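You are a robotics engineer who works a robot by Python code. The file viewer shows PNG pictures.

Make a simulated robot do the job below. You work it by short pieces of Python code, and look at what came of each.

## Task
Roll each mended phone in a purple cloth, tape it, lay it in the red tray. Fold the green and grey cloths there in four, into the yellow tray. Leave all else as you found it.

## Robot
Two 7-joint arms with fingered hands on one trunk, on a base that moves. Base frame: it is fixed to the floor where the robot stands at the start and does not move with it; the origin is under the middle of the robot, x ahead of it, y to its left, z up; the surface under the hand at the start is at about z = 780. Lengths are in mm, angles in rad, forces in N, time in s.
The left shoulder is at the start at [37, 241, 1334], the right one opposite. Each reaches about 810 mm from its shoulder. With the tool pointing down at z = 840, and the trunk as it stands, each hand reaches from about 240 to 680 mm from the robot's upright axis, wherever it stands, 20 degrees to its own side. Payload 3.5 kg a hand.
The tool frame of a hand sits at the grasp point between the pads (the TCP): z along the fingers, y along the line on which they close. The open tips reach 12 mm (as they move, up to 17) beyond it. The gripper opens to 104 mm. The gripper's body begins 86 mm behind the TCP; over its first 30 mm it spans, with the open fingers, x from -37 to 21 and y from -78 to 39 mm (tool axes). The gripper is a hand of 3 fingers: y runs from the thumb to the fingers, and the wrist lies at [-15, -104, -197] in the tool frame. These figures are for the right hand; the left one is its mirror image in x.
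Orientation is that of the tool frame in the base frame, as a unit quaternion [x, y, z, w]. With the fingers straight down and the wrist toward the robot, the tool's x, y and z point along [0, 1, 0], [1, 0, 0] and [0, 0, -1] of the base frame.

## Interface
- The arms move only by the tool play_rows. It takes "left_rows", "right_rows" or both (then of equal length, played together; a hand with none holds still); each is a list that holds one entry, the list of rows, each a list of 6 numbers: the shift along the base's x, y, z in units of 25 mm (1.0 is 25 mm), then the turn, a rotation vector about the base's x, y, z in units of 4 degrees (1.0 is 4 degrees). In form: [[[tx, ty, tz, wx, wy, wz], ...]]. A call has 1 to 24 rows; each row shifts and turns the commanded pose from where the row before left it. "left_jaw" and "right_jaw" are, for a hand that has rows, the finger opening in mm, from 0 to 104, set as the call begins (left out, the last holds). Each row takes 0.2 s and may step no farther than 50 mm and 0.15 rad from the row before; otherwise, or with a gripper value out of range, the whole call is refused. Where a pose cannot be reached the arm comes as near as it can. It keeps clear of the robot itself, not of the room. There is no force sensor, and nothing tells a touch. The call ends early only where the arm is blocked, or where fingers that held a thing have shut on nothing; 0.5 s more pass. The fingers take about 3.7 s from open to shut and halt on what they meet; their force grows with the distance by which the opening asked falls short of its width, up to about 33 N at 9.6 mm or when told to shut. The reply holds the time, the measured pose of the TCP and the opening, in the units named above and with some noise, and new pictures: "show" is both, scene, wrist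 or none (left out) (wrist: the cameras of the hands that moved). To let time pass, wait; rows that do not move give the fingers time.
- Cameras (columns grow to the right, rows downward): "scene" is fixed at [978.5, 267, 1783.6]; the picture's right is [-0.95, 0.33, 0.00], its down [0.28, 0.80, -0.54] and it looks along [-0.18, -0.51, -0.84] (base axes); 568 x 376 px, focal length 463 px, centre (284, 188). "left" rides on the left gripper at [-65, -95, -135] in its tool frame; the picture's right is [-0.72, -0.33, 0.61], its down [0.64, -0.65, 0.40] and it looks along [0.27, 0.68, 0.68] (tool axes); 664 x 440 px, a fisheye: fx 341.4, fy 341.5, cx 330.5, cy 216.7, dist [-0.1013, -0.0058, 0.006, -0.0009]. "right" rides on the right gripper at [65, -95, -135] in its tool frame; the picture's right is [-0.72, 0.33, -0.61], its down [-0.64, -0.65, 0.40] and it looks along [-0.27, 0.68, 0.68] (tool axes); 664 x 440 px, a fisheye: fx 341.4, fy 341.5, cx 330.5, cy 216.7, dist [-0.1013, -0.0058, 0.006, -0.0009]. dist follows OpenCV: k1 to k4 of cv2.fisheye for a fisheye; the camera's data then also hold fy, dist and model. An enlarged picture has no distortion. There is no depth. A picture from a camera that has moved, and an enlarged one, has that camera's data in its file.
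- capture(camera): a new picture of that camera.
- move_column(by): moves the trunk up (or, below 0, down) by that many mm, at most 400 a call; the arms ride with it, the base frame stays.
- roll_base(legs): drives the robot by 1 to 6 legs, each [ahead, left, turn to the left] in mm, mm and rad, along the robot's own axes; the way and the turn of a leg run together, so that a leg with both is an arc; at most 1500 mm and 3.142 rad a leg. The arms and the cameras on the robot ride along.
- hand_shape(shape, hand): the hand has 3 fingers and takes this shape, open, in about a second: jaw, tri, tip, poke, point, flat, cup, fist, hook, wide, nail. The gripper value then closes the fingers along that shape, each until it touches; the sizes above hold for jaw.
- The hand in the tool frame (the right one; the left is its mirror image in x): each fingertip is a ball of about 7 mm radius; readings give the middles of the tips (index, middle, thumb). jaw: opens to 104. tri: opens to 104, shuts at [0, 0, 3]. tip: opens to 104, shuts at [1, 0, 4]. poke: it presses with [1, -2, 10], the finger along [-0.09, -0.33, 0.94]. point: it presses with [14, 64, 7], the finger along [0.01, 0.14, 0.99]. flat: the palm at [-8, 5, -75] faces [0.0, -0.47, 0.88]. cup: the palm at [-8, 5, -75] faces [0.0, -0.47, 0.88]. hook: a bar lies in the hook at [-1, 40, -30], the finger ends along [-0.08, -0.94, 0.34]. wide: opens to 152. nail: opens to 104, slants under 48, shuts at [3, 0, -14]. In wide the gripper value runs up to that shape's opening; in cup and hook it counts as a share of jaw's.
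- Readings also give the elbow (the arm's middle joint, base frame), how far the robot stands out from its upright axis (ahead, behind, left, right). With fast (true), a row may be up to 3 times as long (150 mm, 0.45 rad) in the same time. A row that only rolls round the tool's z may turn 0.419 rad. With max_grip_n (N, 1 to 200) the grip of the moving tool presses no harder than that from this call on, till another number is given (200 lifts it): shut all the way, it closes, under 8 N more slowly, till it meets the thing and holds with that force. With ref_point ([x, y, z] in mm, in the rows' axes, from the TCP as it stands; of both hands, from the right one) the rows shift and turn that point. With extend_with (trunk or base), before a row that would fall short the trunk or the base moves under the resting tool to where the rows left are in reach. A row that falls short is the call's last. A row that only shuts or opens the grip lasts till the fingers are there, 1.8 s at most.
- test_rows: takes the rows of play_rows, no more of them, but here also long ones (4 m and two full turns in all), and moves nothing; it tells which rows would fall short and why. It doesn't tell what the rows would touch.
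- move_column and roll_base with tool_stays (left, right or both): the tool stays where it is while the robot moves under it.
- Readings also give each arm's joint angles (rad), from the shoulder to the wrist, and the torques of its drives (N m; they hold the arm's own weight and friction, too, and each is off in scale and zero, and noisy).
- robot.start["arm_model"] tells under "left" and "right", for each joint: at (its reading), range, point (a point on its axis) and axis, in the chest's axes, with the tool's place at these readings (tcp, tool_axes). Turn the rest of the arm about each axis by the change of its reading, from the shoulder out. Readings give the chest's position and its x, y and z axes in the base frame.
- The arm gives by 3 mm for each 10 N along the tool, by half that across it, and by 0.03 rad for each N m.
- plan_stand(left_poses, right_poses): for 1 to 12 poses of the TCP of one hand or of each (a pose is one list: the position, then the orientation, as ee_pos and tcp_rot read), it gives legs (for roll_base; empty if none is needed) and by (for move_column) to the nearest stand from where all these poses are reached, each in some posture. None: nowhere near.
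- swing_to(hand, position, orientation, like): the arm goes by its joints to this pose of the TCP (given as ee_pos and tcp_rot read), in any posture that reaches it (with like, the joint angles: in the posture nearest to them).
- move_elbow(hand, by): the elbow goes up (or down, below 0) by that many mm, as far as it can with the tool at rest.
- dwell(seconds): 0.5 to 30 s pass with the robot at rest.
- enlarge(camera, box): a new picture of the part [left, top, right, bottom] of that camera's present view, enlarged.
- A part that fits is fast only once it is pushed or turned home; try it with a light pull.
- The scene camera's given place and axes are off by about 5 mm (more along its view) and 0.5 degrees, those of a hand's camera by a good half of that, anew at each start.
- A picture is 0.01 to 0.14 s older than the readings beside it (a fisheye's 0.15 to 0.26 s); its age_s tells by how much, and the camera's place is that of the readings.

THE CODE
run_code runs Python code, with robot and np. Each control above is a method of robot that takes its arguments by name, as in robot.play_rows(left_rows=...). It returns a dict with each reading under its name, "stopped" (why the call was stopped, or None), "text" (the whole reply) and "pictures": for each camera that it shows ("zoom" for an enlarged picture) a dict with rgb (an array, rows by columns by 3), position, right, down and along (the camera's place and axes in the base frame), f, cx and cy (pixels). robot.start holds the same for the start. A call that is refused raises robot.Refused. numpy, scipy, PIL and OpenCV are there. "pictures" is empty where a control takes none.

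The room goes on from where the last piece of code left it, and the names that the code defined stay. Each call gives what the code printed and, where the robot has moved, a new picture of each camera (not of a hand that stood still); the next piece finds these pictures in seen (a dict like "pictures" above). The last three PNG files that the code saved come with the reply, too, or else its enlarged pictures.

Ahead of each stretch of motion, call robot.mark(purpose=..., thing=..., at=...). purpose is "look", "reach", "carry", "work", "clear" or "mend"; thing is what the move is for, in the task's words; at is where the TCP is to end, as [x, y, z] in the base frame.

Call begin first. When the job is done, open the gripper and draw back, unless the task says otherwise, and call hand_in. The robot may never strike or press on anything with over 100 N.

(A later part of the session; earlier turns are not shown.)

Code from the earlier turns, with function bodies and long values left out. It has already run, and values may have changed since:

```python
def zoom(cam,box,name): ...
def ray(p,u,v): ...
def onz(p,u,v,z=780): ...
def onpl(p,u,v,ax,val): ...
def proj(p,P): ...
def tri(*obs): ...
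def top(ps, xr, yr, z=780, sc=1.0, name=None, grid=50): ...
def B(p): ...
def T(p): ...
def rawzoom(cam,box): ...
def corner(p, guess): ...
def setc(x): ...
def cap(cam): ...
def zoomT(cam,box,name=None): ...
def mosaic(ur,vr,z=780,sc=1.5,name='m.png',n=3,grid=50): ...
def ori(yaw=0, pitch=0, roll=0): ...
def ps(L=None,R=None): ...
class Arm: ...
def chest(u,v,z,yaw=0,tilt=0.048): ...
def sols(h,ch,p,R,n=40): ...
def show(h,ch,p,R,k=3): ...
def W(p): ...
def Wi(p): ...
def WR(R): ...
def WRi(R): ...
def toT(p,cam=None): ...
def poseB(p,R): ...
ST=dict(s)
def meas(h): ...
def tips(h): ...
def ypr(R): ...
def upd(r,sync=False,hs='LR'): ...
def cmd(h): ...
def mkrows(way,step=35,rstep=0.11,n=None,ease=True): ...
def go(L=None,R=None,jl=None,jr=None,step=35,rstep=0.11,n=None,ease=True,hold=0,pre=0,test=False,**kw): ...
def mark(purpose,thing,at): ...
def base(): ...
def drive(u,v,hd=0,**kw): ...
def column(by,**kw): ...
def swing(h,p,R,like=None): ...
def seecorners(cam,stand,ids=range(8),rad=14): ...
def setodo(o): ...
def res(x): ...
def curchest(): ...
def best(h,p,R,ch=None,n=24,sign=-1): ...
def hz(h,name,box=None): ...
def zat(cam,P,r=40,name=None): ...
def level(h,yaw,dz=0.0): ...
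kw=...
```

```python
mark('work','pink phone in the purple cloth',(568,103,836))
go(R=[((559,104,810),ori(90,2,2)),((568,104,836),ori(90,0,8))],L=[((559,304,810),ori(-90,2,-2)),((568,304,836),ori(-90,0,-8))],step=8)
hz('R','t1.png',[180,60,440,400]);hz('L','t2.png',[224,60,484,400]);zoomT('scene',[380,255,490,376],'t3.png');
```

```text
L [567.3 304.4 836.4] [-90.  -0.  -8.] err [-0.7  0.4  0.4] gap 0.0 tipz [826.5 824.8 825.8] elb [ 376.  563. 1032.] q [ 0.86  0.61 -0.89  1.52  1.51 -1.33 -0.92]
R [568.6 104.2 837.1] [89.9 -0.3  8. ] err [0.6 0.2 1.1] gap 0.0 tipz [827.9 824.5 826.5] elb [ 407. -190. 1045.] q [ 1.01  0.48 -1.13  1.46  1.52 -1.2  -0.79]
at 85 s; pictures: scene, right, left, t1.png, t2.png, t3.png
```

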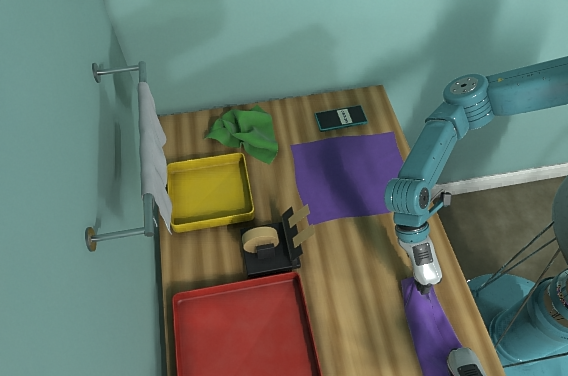

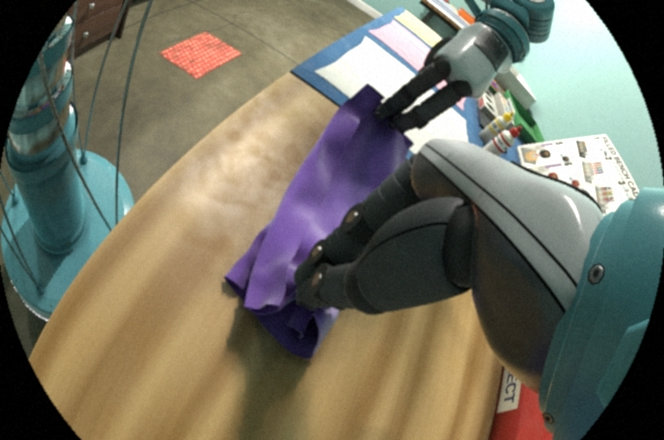

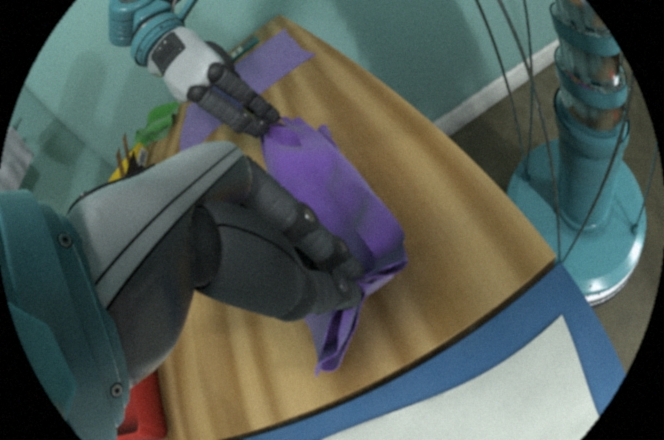

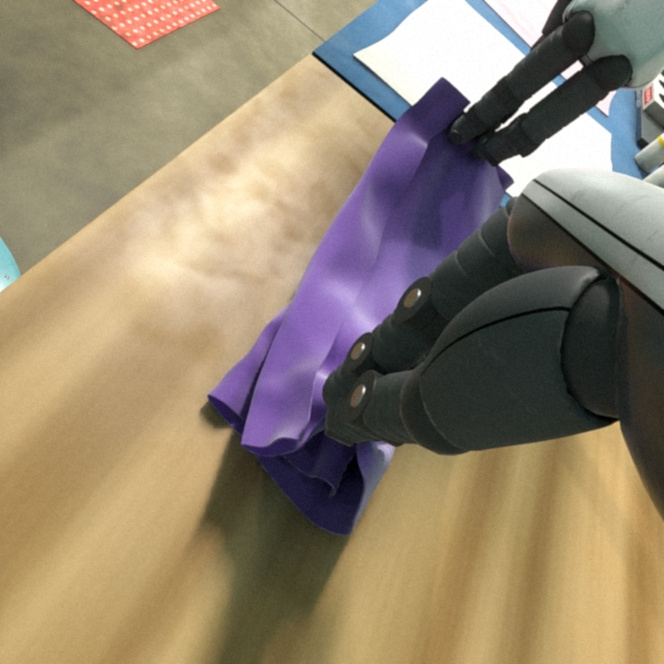

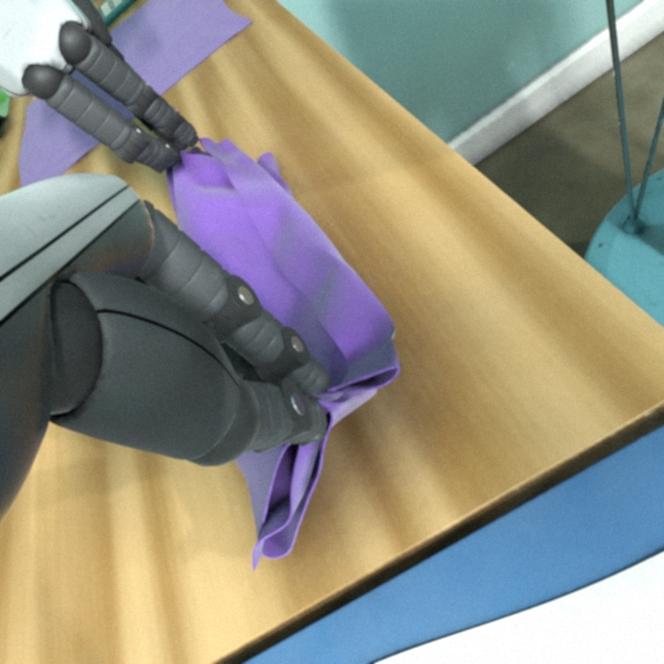

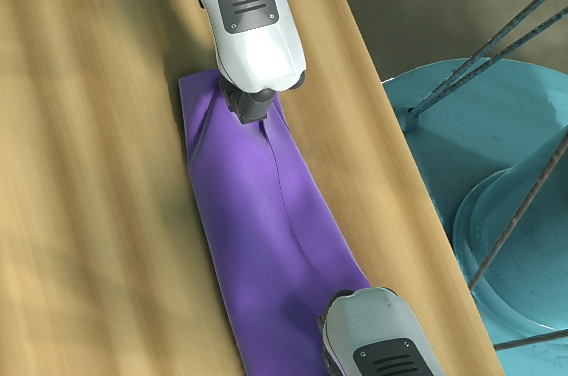

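```python
A=zoomT('right',[205,230,375,380],'t1.png');Bq=zoomT('left',[225,85,365,205],'t2.png');Cq=zoomT('left',[280,220,440,390],'t3.png')
print(ST['right_fingertips'],ST['left_fingertips'],ST['right_joint torques'],ST['left_joint torques'])
```

```text
[[5.9, 0.0, 3.1], [-10.6, 0.5, 4.2], [0.0, -5.2, 3.7]] [[-6.9, 3.5, 3.9], [9.8, -2.5, 3.3], [0.4, -5.4, 3.6]] [12.12, -0.77, 4.64, 1.93, 0.45, 0.17, 0.13] [9.78, 3.11, 6.58, 2.15, 0.75, 0.1, -0.03]
at 85 s; pictures: t1.png, t2.png, t3.png
```

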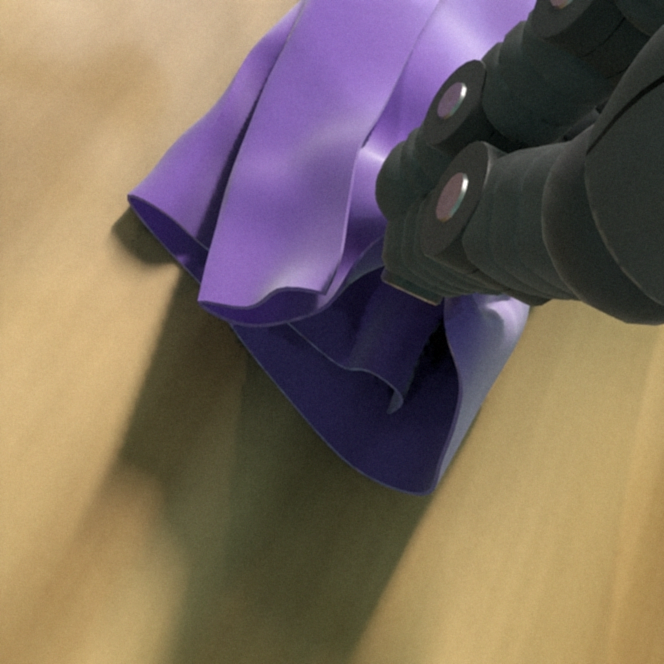

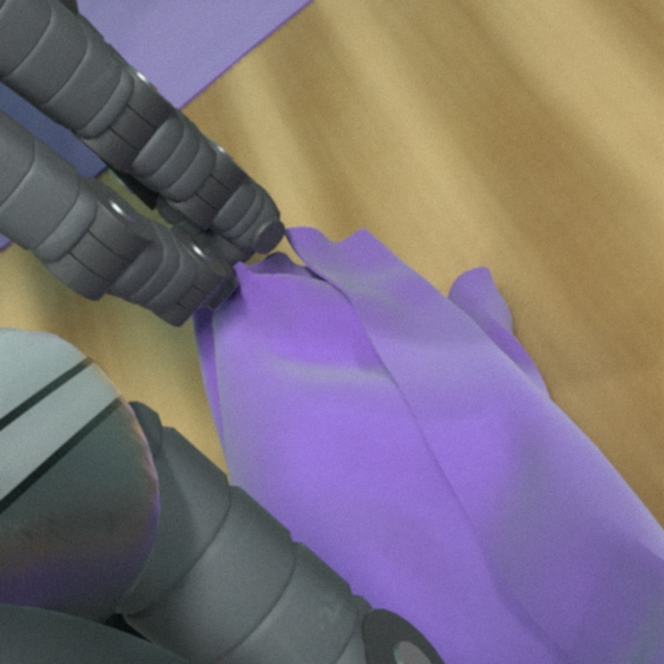

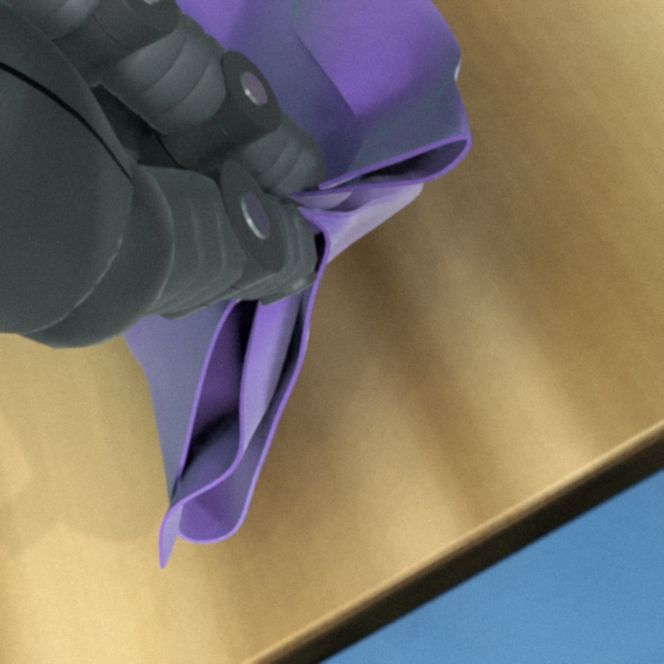

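```python
mark('mend','end of the purple roll',(556,100,812))
go(R=[((560,104,815),ori(90,2,2)),((555,103,798),ori(90,3,0))],L=[((560,304,815),ori(-90,2,-2)),((556,304,796),ori(-90,3,0))],step=12)
go(R=[((555,97,803),None),((556,94,815),None)],jr=44,pre=3,step=8,hold=2)
A=zoomT('right',[205,200,385,400],'t1.png');top([cap('right')],(490,650),(40,180),z=783,sc=4,name='t2.png',grid=20);M=mosaic((460,700),(40,360),z=785,sc=2.5,name='t3.png',n=5,grid=20)
```

```text
L [555.8 304.3 796.5] [-90.1   2.6  -0. ] err [-0.2  0.3  0.5] gap 0.0 tipz [785.8 786.1 785.7] elb [ 343.  577. 1014.] q [ 0.71  0.67 -0.88  1.61  1.43 -1.14 -1.02]
R [555.  102.9 797.9] [90.   2.9 -0. ] err [-0.  -0.1 -0.1] gap 0.0 tipz [787.8 786.7 786.9] elb [ 378. -212. 1026.] q [ 0.89  0.56 -1.16  1.57  1.42 -0.99 -0.85]
R [556.4  94.4 815.3] [90.   2.9 -0. ] err [0.4 0.4 0.3] gap 43.2 tipz [806.  806.  803.9] elb [ 379. -221. 1034.] q [ 0.91  0.59 -1.14  1.62  1.44 -1.02 -0.83]
at 90 s; pictures: scene, right, left, t1.png, t2.png, t3.png
```

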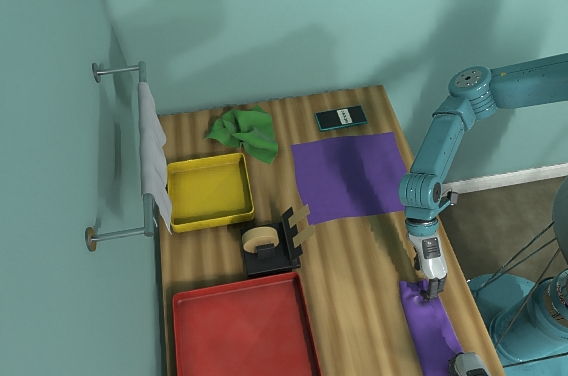

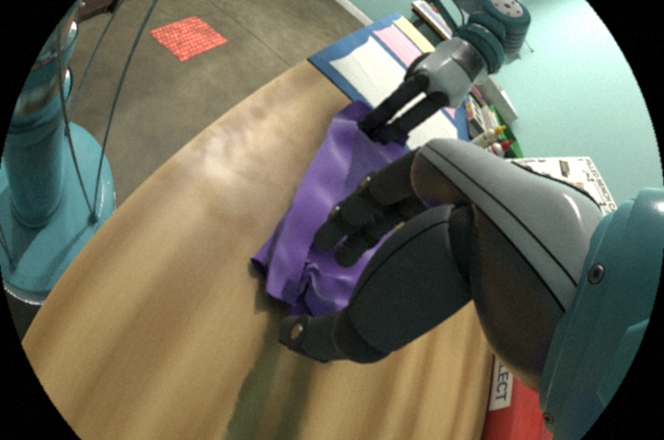

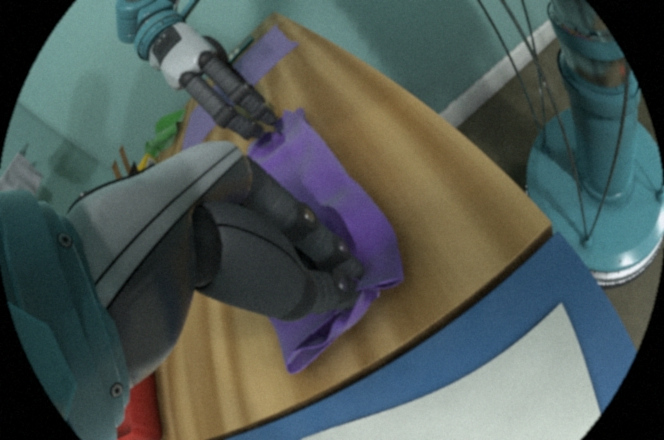

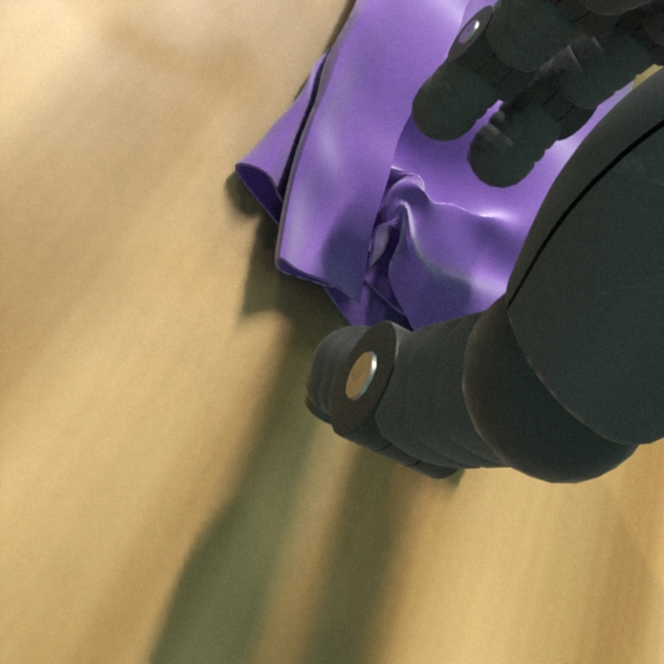

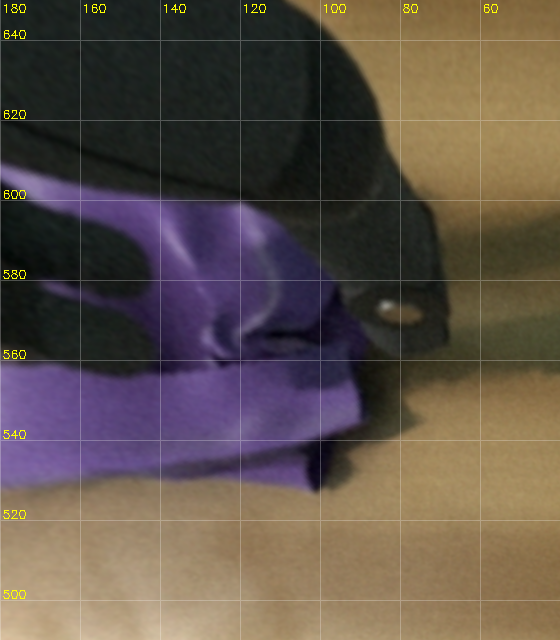

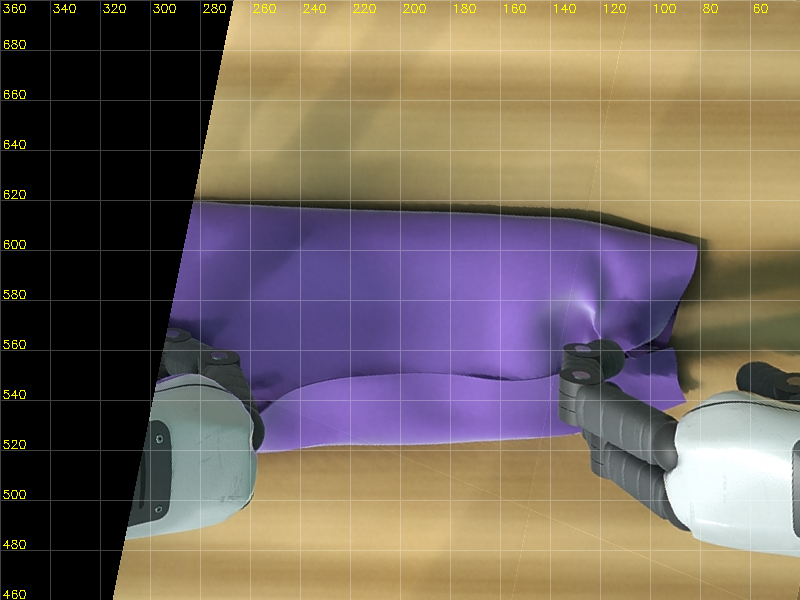

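```python
mark('mend','end of the purple roll',(563,97,790))
go(R=[((563,96,808),None),((563,96,790.2),level('R',90,2.6))],step=10); print(tips('R'))
A=zoomT('right',[205,200,385,400],'t1.png')
mark('mend','end of the purple roll',(563,116,790))
go(R=[((563,116,789.8),None)],n=8,ease=False,hold=3,jr=0); print(ST['right_fingertips'])
A=zoomT('right',[205,200,385,400],'t2.png');zoomT('scene',[380,255,490,376],'t3.png');
```

```text
R [563.2  96.8 793.7] [90.   3.5 -0.1] err [0.2 0.8 3.5] gap 43.8 tipz [784.6 784.7 781.7] elb [ 378. -210. 1025.] q [ 0.89  0.55 -1.14  1.52  1.45 -0.99 -0.92]
[[557.1934 125.9468 791.6435]
 [574.0933 125.9523 791.6736]
 [564.0182  66.0158 788.7393]]
R [563.9 116.1 792.6] [90.   3.3 -0.1] err [0.9 0.1 2.8] gap 0.0 tipz [784.1 783.4 783. ] elb [ 384. -197. 1022.] q [ 0.9   0.5  -1.16  1.5   1.42 -0.99 -0.88]
[[6.3, -5.1, 1.2], [-11.6, 0.3, 2.2], [-1.1, -8.8, 2.1]]
at 94 s; pictures: scene, right, t1.png, t2.png, t3.png
```

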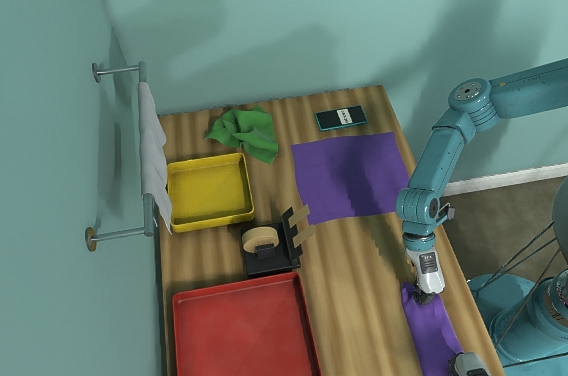

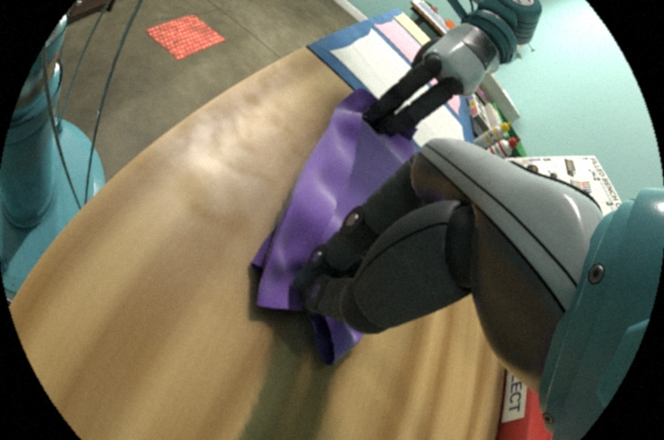

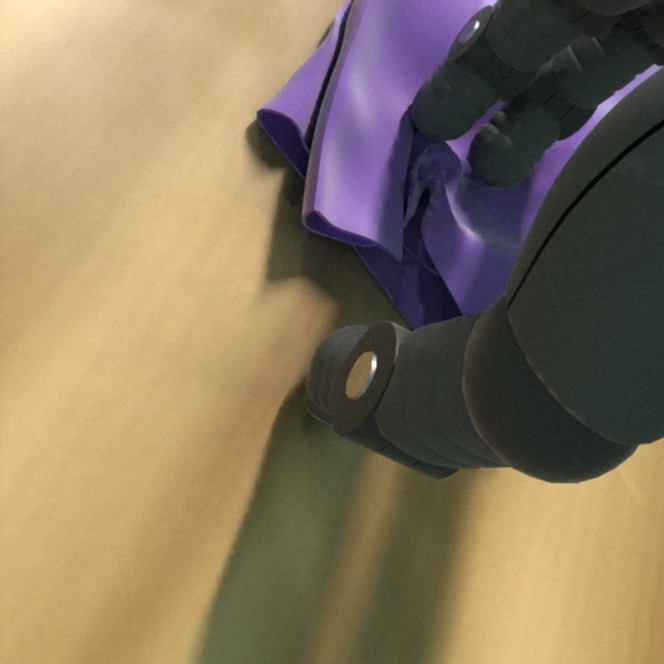

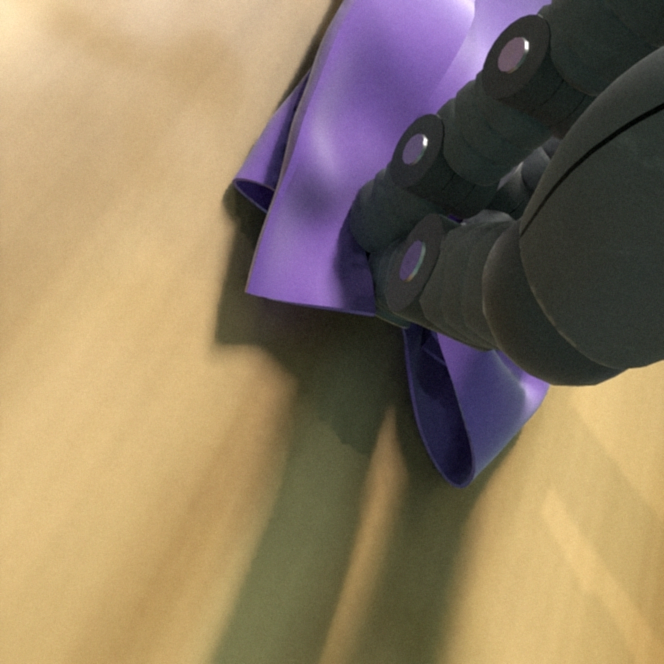

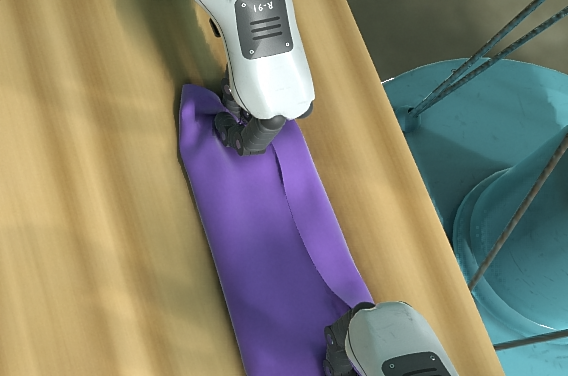

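```python
mark('work','pink phone in the purple cloth',(570,116,832))
go(R=[((563,116,808),ori(90,2,2)),((570,116,832),ori(90,0,8))],L=[((558,304,810),ori(-90,2,-2)),((567,304,834),ori(-90,0,-8))],step=8)
print(ST['right_fingertips'],ST['left_fingertips'])
A=zoomT('right',[205,200,385,400],'t1.png');Bq=zoomT('left',[225,60,445,400],'t2.png');zoomT('scene',[380,255,490,376],'t3.png');
```

```text
L [566.4 303.4 834.1] [-90.1   0.1  -8. ] err [-0.6 -0.6  0.1] gap 0.0 tipz [824.2 823.  823.5] elb [ 375.  562. 1030.] q [ 0.85  0.61 -0.89  1.52  1.5  -1.33 -0.92]
R [570.5 116.1 832.5] [89.9 -0.1  8.2] err [0.5 0.1 0.5] gap 0.0 tipz [824.6 819.8 823.1] elb [ 410. -181. 1043.] q [ 1.01  0.44 -1.14  1.43  1.51 -1.18 -0.79]
[[5.8, -4.3, 1.8], [-10.7, 1.4, 4.2], [-1.9, -5.6, 2.2]] [[-6.9, 3.5, 3.9], [11.1, -1.6, 2.6], [0.4, -5.4, 3.6]]
at 96 s; pictures: scene, right, left, t1.png, t2.png, t3.png
```

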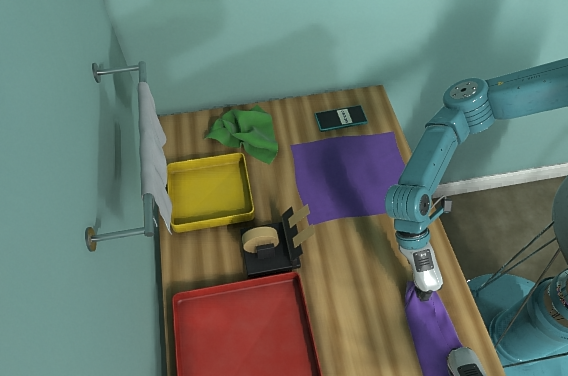

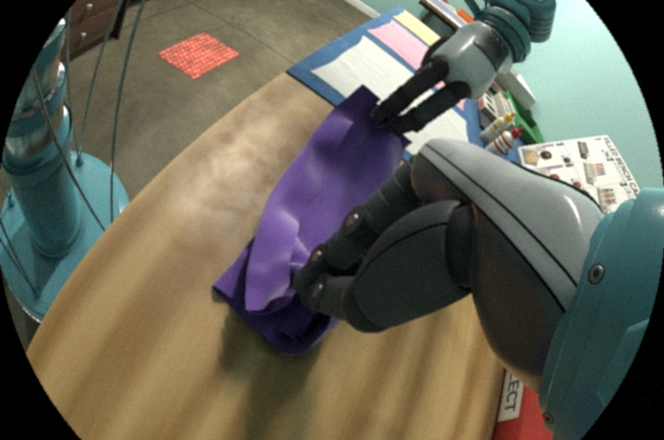

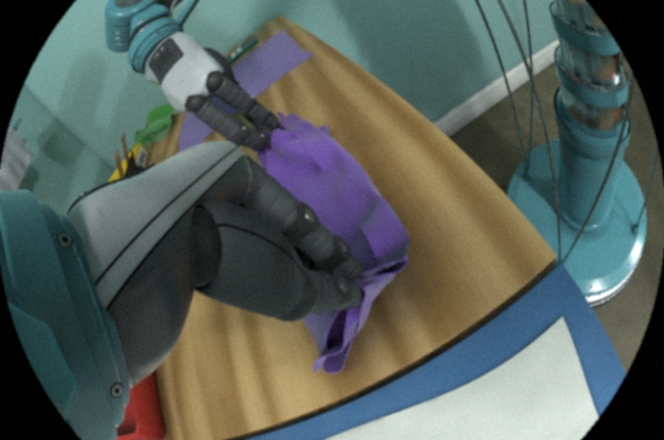

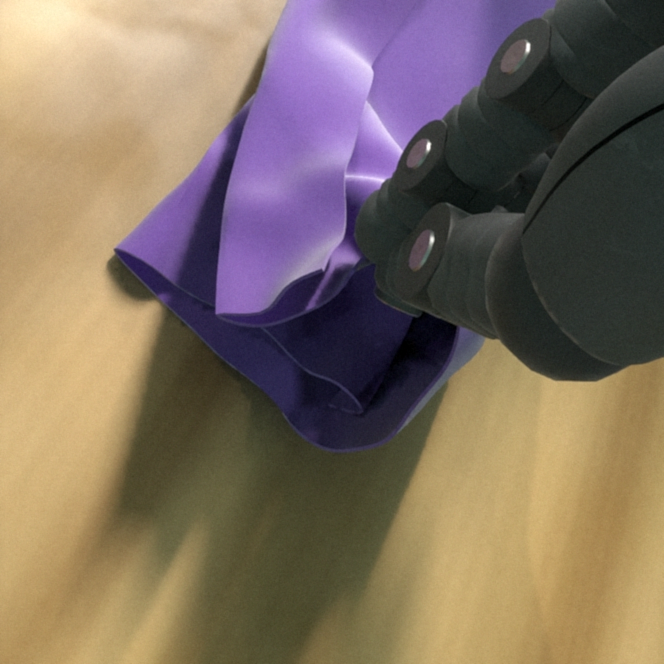

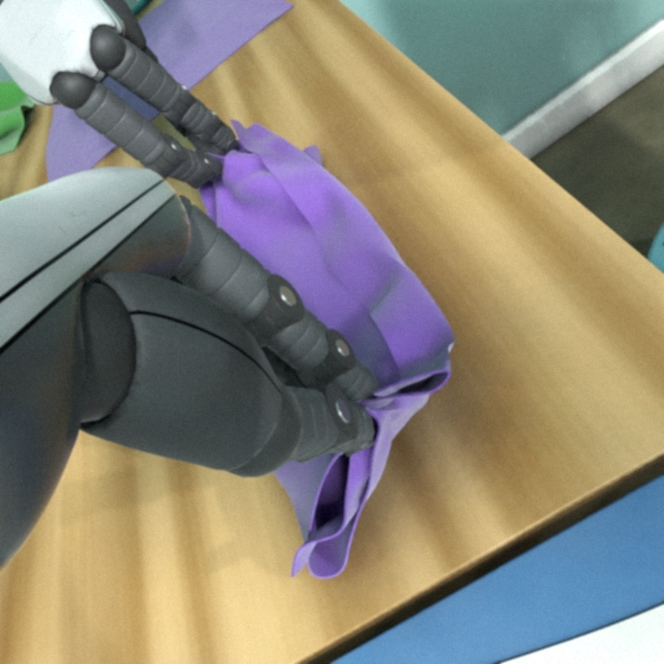

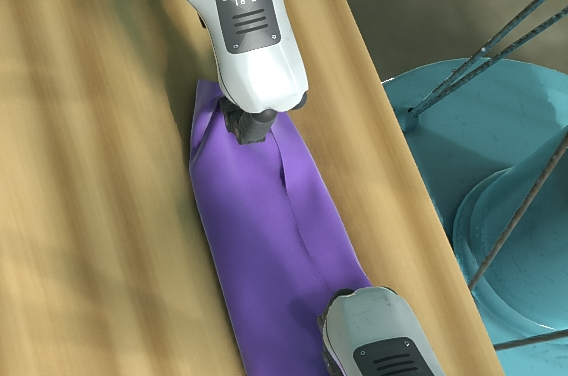

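```python
for z in (783,787): print(z,[onz(A,*c,z).round(1) for c in [(114,250),(175,295),(260,390),(335,450),(360,410),(250,98)]])
print(tri((A,114,250),(Bq,318,146)),tri((A,217,315),(Bq,236,121)))
M=mosaic((460,700),(40,360),z=785,sc=2.5,name='t3.png',n=5,grid=20)
zoomT('right',[190,120,400,380],'t1.png');
```

```text
783 [array([527.1, 101.5, 783. ]), array([542.6, 100.3, 783. ]), array([568. ,  92.9, 783. ]), array([588.2,  90.5, 783. ]), array([589.8, 100.4, 783. ]), array([532.2, 150.9, 783. ])]
787 [array([527.1,  99.9, 787. ]), array([542.3,  98.7, 787. ]), array([567.1,  91.4, 787. ]), array([586.9,  89.1, 787. ]), array([588.4,  98.8, 787. ]), array([532. , 148.3, 787. ])]
(array([526.7, 101.9, 782.1]), [0.4, 0.4]) (array([552. ,  86.4, 820.6]), [4.7, 4.7])
at 96 s; pictures: t3.png, t1.png
```

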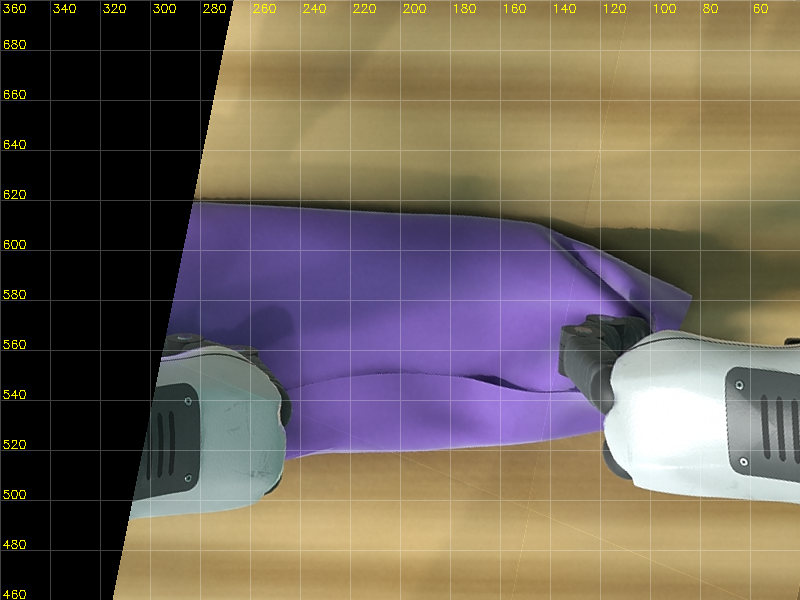

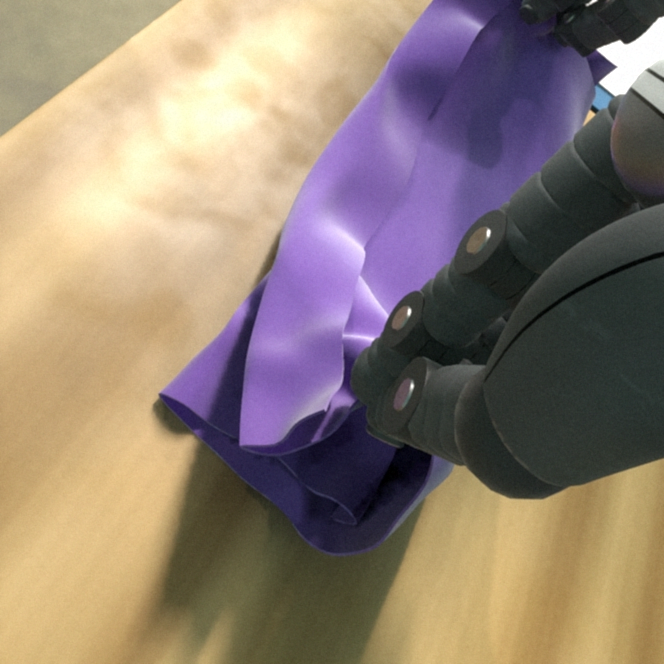

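```python
mark('mend','end of the purple roll',(586,116,805))
go(R=[((586,116,806),ori(90,0,4))],L=[((561,304,815),ori(-90,1,-3))],step=12)
mark('mend','fold of the purple cloth',(531,119,822))
kw=dict(R=[((586,114,822),ori(85,0,0)),((560,116,835),ori(50,2,0)),((531,119,822),ori(8,4))],step=14,rstep=0.13)
if go(test=True,**kw): go(jr=20,pre=3,**kw)
A=hz('R','t1.png',[160,100,420,400]);top([cap('right')],(490,650),(60,220),z=784,sc=4,name='t2.png',grid=20);Bq=zoomT('left',[225,60,445,400],'t3.png')
```

```text
L [559.7 303.6 814.5] [-90.2   1.   -3. ] err [-1.3 -0.4 -0.5] gap 0.0 tipz [804.  804.3 803.8] elb [ 358.  574. 1024.] q [ 0.78  0.66 -0.91  1.6   1.46 -1.21 -0.96]
R [586.8 116.8 806.6] [89.9  0.1  4. ] err [0.8 0.8 0.6] gap 0.0 tipz [798.2 794.7 797.3] elb [ 407. -173. 1035.] q [ 0.98  0.42 -1.15  1.36  1.47 -1.11 -0.88]
14 rows: every row is in reach
R [531.8 119.4 822.4] [7.9 3.7 0. ] err [0.8 0.4 0.4] gap 21.3 tipz [813.  812.9 811. ] elb [ 309. -162.  951.] q [ 0.52  0.38 -1.08  2.06 -0.05 -1.51  1.  ]
at 101 s; pictures: scene, right, left, t1.png, t2.png, t3.png
```

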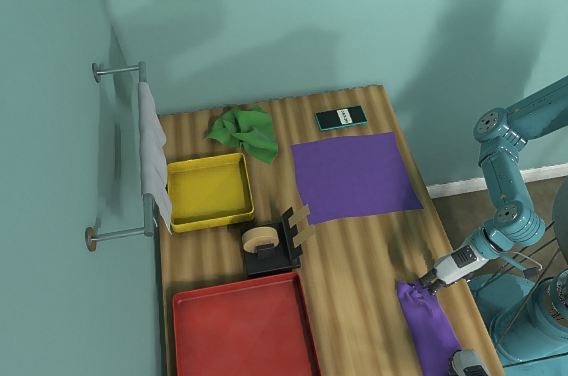

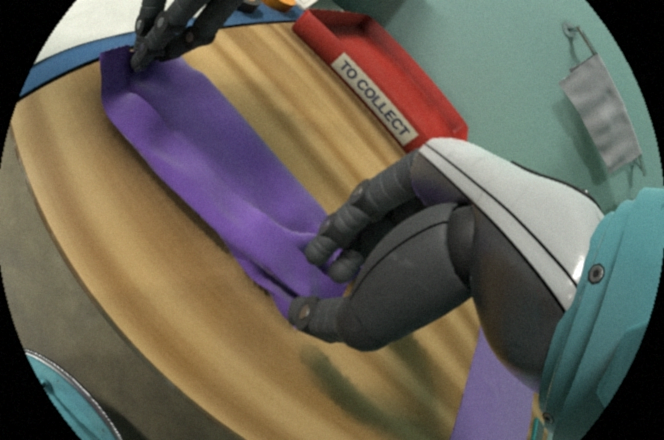

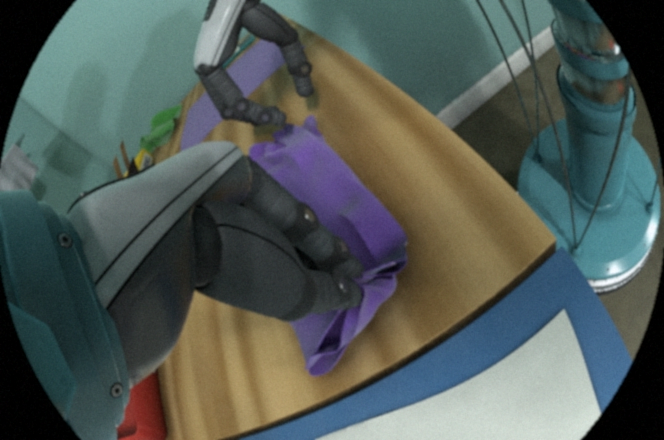

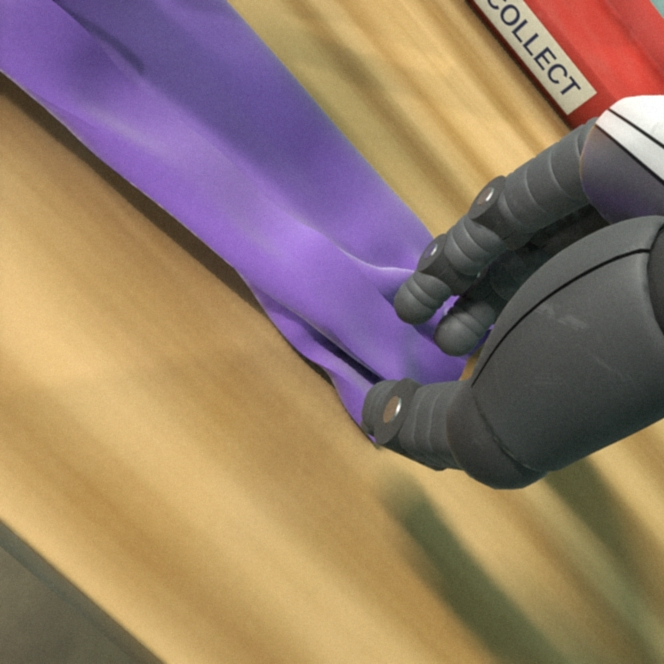

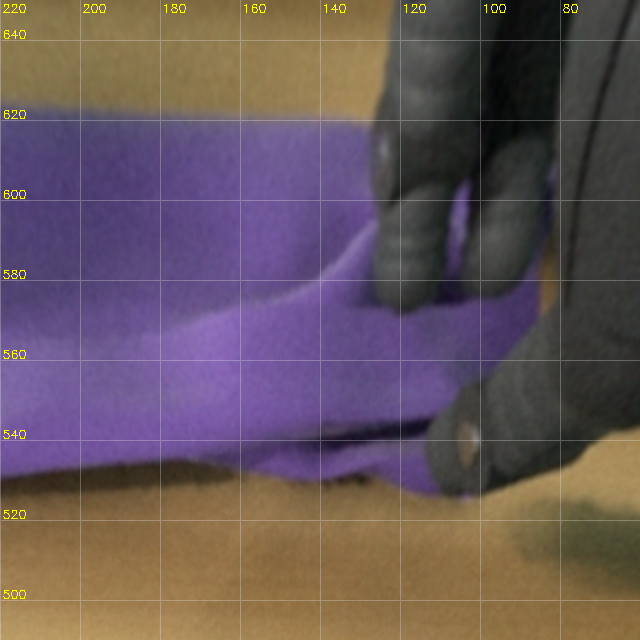

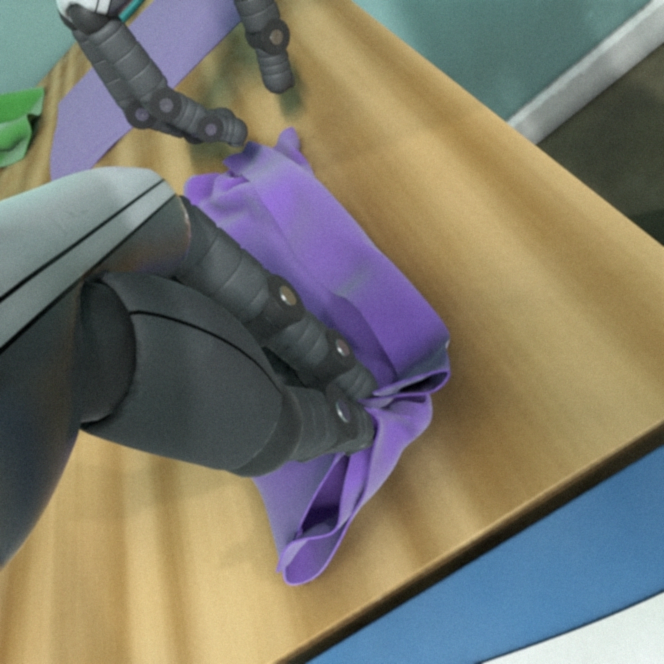

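```python
M=mosaic((500,640),(60,200),z=788,sc=5,name='t3.png',n=6,grid=20); zoomT('left',[235,95,345,185],'t2.png');
```

```text
at 101 s; pictures: t3.png, t2.png
```

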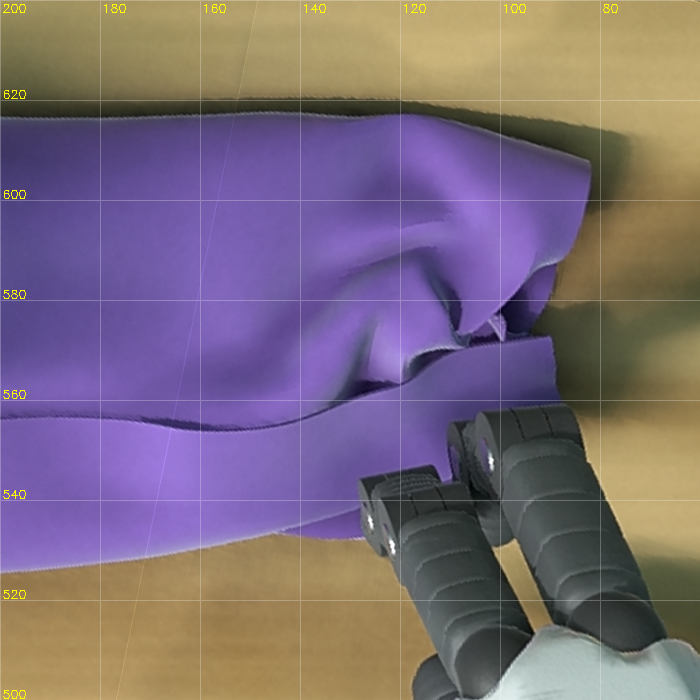

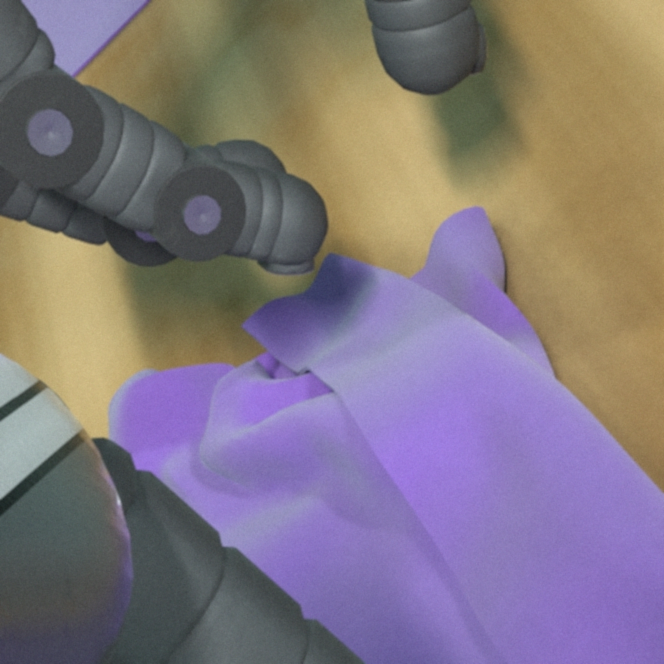

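```python
mark('mend','end of the purple roll',(554,118,791))
go(R=[((554,118,812),ori(3,3))],jr=62,n=4,hold=4)
go(R=[((554,118,791.6),level('R',3,3.2))],step=10); print(tips('R'))
A=hz('R','t1.png',[180,140,420,420])
go(R=[((552,118,790.5),ori(3,6))],n=10,ease=False,hold=4,jr=0); print(ST['right_fingertips'])
A=hz('R','t2.png');zoomT('left',[235,95,345,185],'t3.png');
```

```text
R [554.5 118.5 812.4] [2.9 3.  0.1] err [0.5 0.5 0.4] gap 59.7 tipz [802.8 802.4 800.7] elb [ 316. -147.  950.] q [ 0.54  0.33 -1.05  1.96 -0.06 -1.5   1.03]
R [554.8 118.9 794.2] [ 3.   4.  -0.1] err [0.8 0.9 2.6] gap 60.0 tipz [785.2 784.9 781.2] elb [ 309. -148.  947.] q [ 0.52  0.33 -1.06  1.91 -0.11 -1.44  1.05]
[[592.4781 126.8112 792.2264]
 [593.6855 110.1512 791.8681]
 [516.2492 115.7704 788.2037]]
R [552.7 118.5 794.2] [3.1 5.8 0. ] err [0.7 0.5 3.7] gap 0.0 tipz [783.2 782.3 780.9] elb [ 303. -150.  945.] q [ 0.5   0.34 -1.08  1.92 -0.15 -1.42  1.07]
[[5.0, 1.5, 4.2], [-9.1, 0.9, 5.0], [0.2, -12.3, 5.1]]
at 107 s; pictures: scene, right, t1.png, t2.png, t3.png
```

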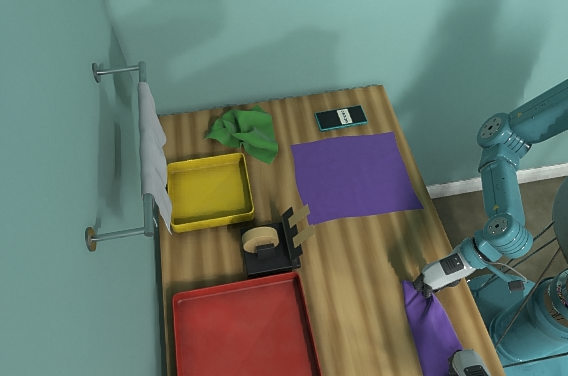

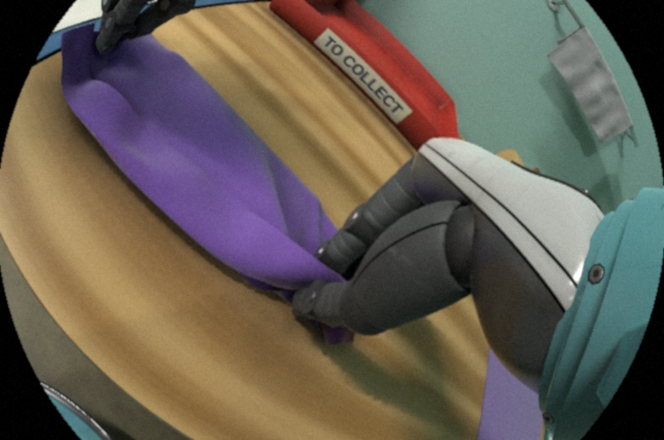

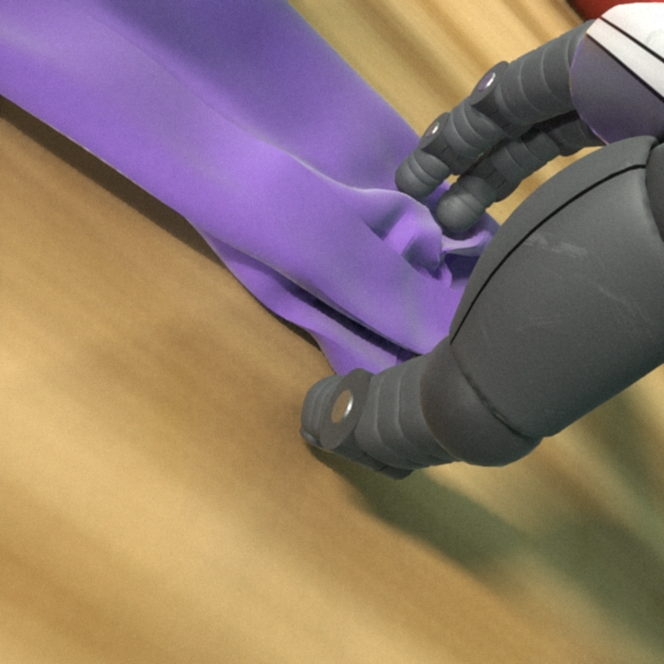

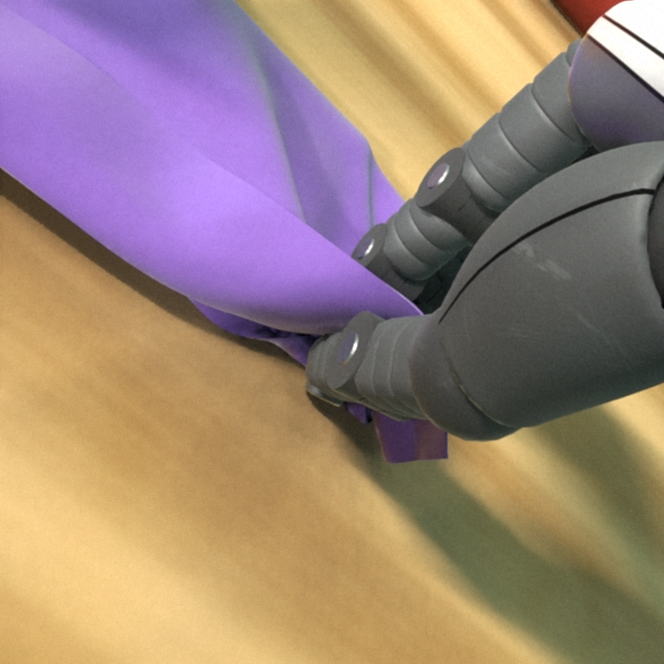

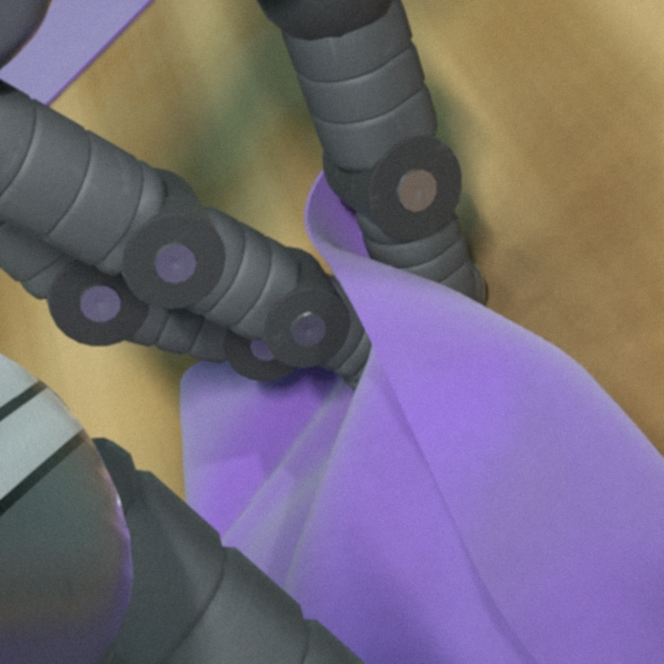

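```python
mark('work','pink phone in the purple cloth',(564,118,834))
go(R=[((554,118,812),ori(3,2)),((564,118,834),ori(3,-8))],L=[((561,304,822),ori(-90,1,-4)),((568,304,838),ori(-90,0,-8))],step=8)
print(ST['right_fingertips'],ST['left_fingertips'])
A=hz('R','t1.png',[60,0,440,400]);Bq=zoomT('left',[225,60,445,400],'t2.png');zoomT('scene',[380,255,490,376],'t3.png');
```

```text
L [567.2 303.7 837.6] [-90.1   0.1  -7.9] err [-0.8 -0.3 -0.4] gap 0.0 tipz [827.7 826.5 827. ] elb [ 377.  564. 1034.] q [ 0.86  0.62 -0.91  1.53  1.52 -1.32 -0.92]
R [565.1 118.4 834.8] [ 3.1 -8.2  0.1] err [1.1 0.4 0.8] gap 0.0 tipz [823.7 823.6 825.6] elb [ 349. -129.  965.] q [ 0.66  0.26 -0.94  1.88  0.2  -1.66  0.92]
[[5.3, 1.5, 3.9], [-12.7, -0.6, 4.3], [-0.2, -10.5, 3.7]] [[-6.9, 3.5, 3.9], [11.1, -1.6, 2.6], [0.4, -5.4, 3.6]]
at 110 s; pictures: scene, right, left, t1.png, t2.png, t3.png
```

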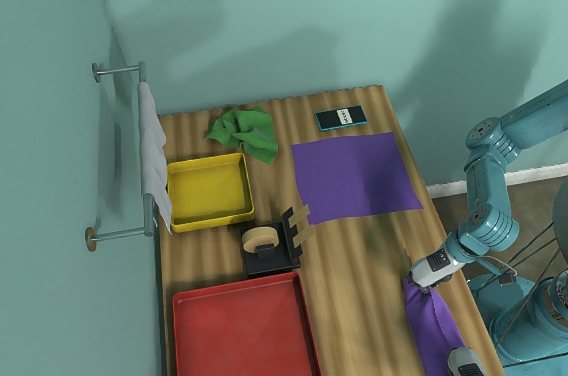

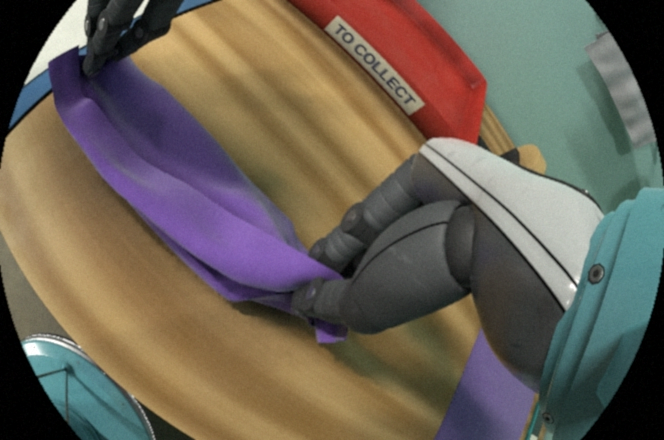

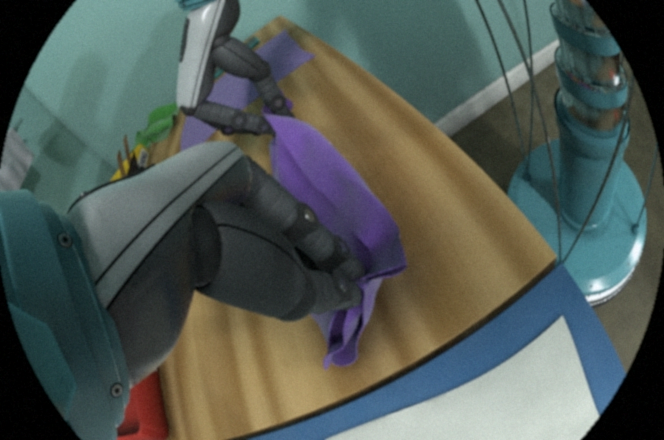

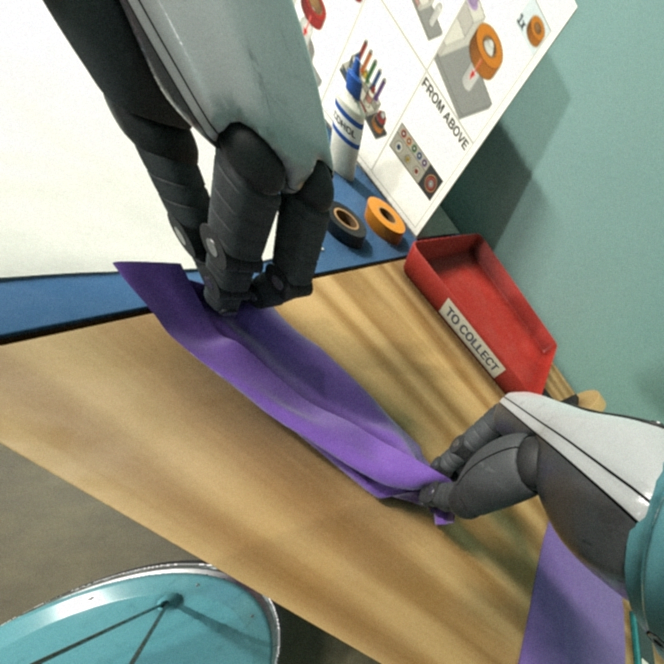

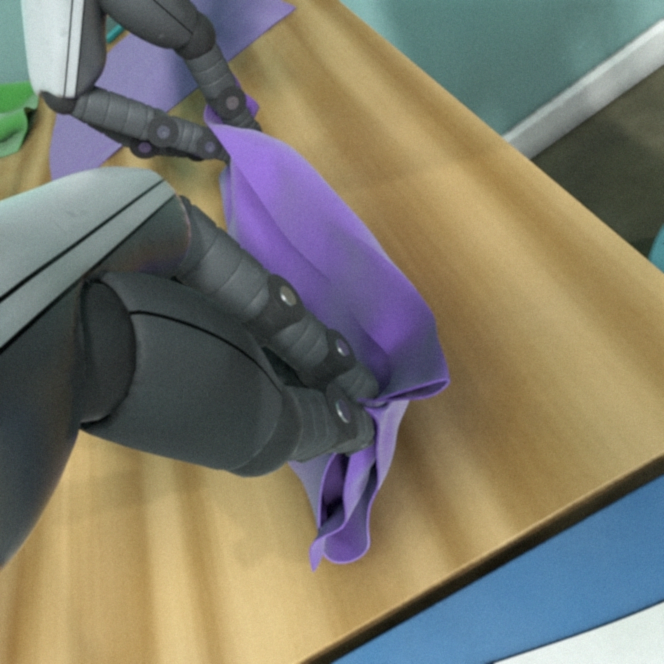

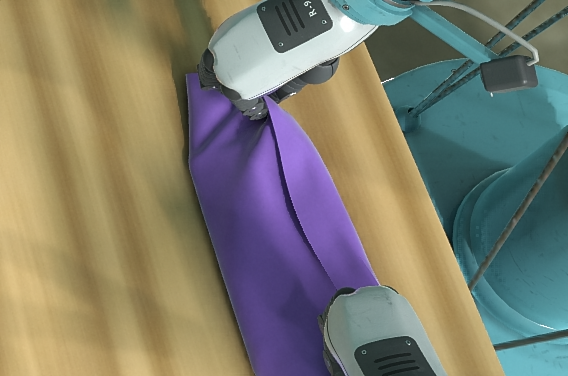

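```python
mark('work','pink phone in the purple cloth',(586,118,872))
go(R=[((586,118,872),ori(3,-14))],L=[((588,304,872),ori(-90,0,-12))],step=8)
print(ST['right_fingertips'],ST['left_fingertips'])
A=hz('R','t1.png',[100,60,400,400]);Bq=zoomT('left',[225,60,445,400],'t2.png');zoomT('scene',[380,255,490,376],'t3.png');
```

```text
L [587.1 303.7 871.8] [-90.1  -0.1 -12. ] err [-0.9 -0.3 -0.2] gap 0.0 tipz [862.4 858.5 861.2] elb [ 402.  549. 1050.] q [ 0.97  0.56 -0.9   1.41  1.58 -1.44 -0.9 ]
R [586.5 117.8 872.5] [  3.1 -14.1  -0.3] err [ 0.5 -0.2  0.5] gap 0.0 tipz [861.3 861.5 864.5] elb [ 390. -120.  995.] q [ 0.83  0.22 -0.92  1.78  0.4  -1.76  0.9 ]
[[6.8, 0.4, 4.2], [-12.7, -0.6, 4.3], [-0.2, -10.5, 3.7]] [[-6.9, 3.5, 3.9], [10.4, -1.4, 4.2], [0.4, -5.4, 3.6]]
at 112 s; pictures: scene, right, left, t1.png, t2.png, t3.png
```

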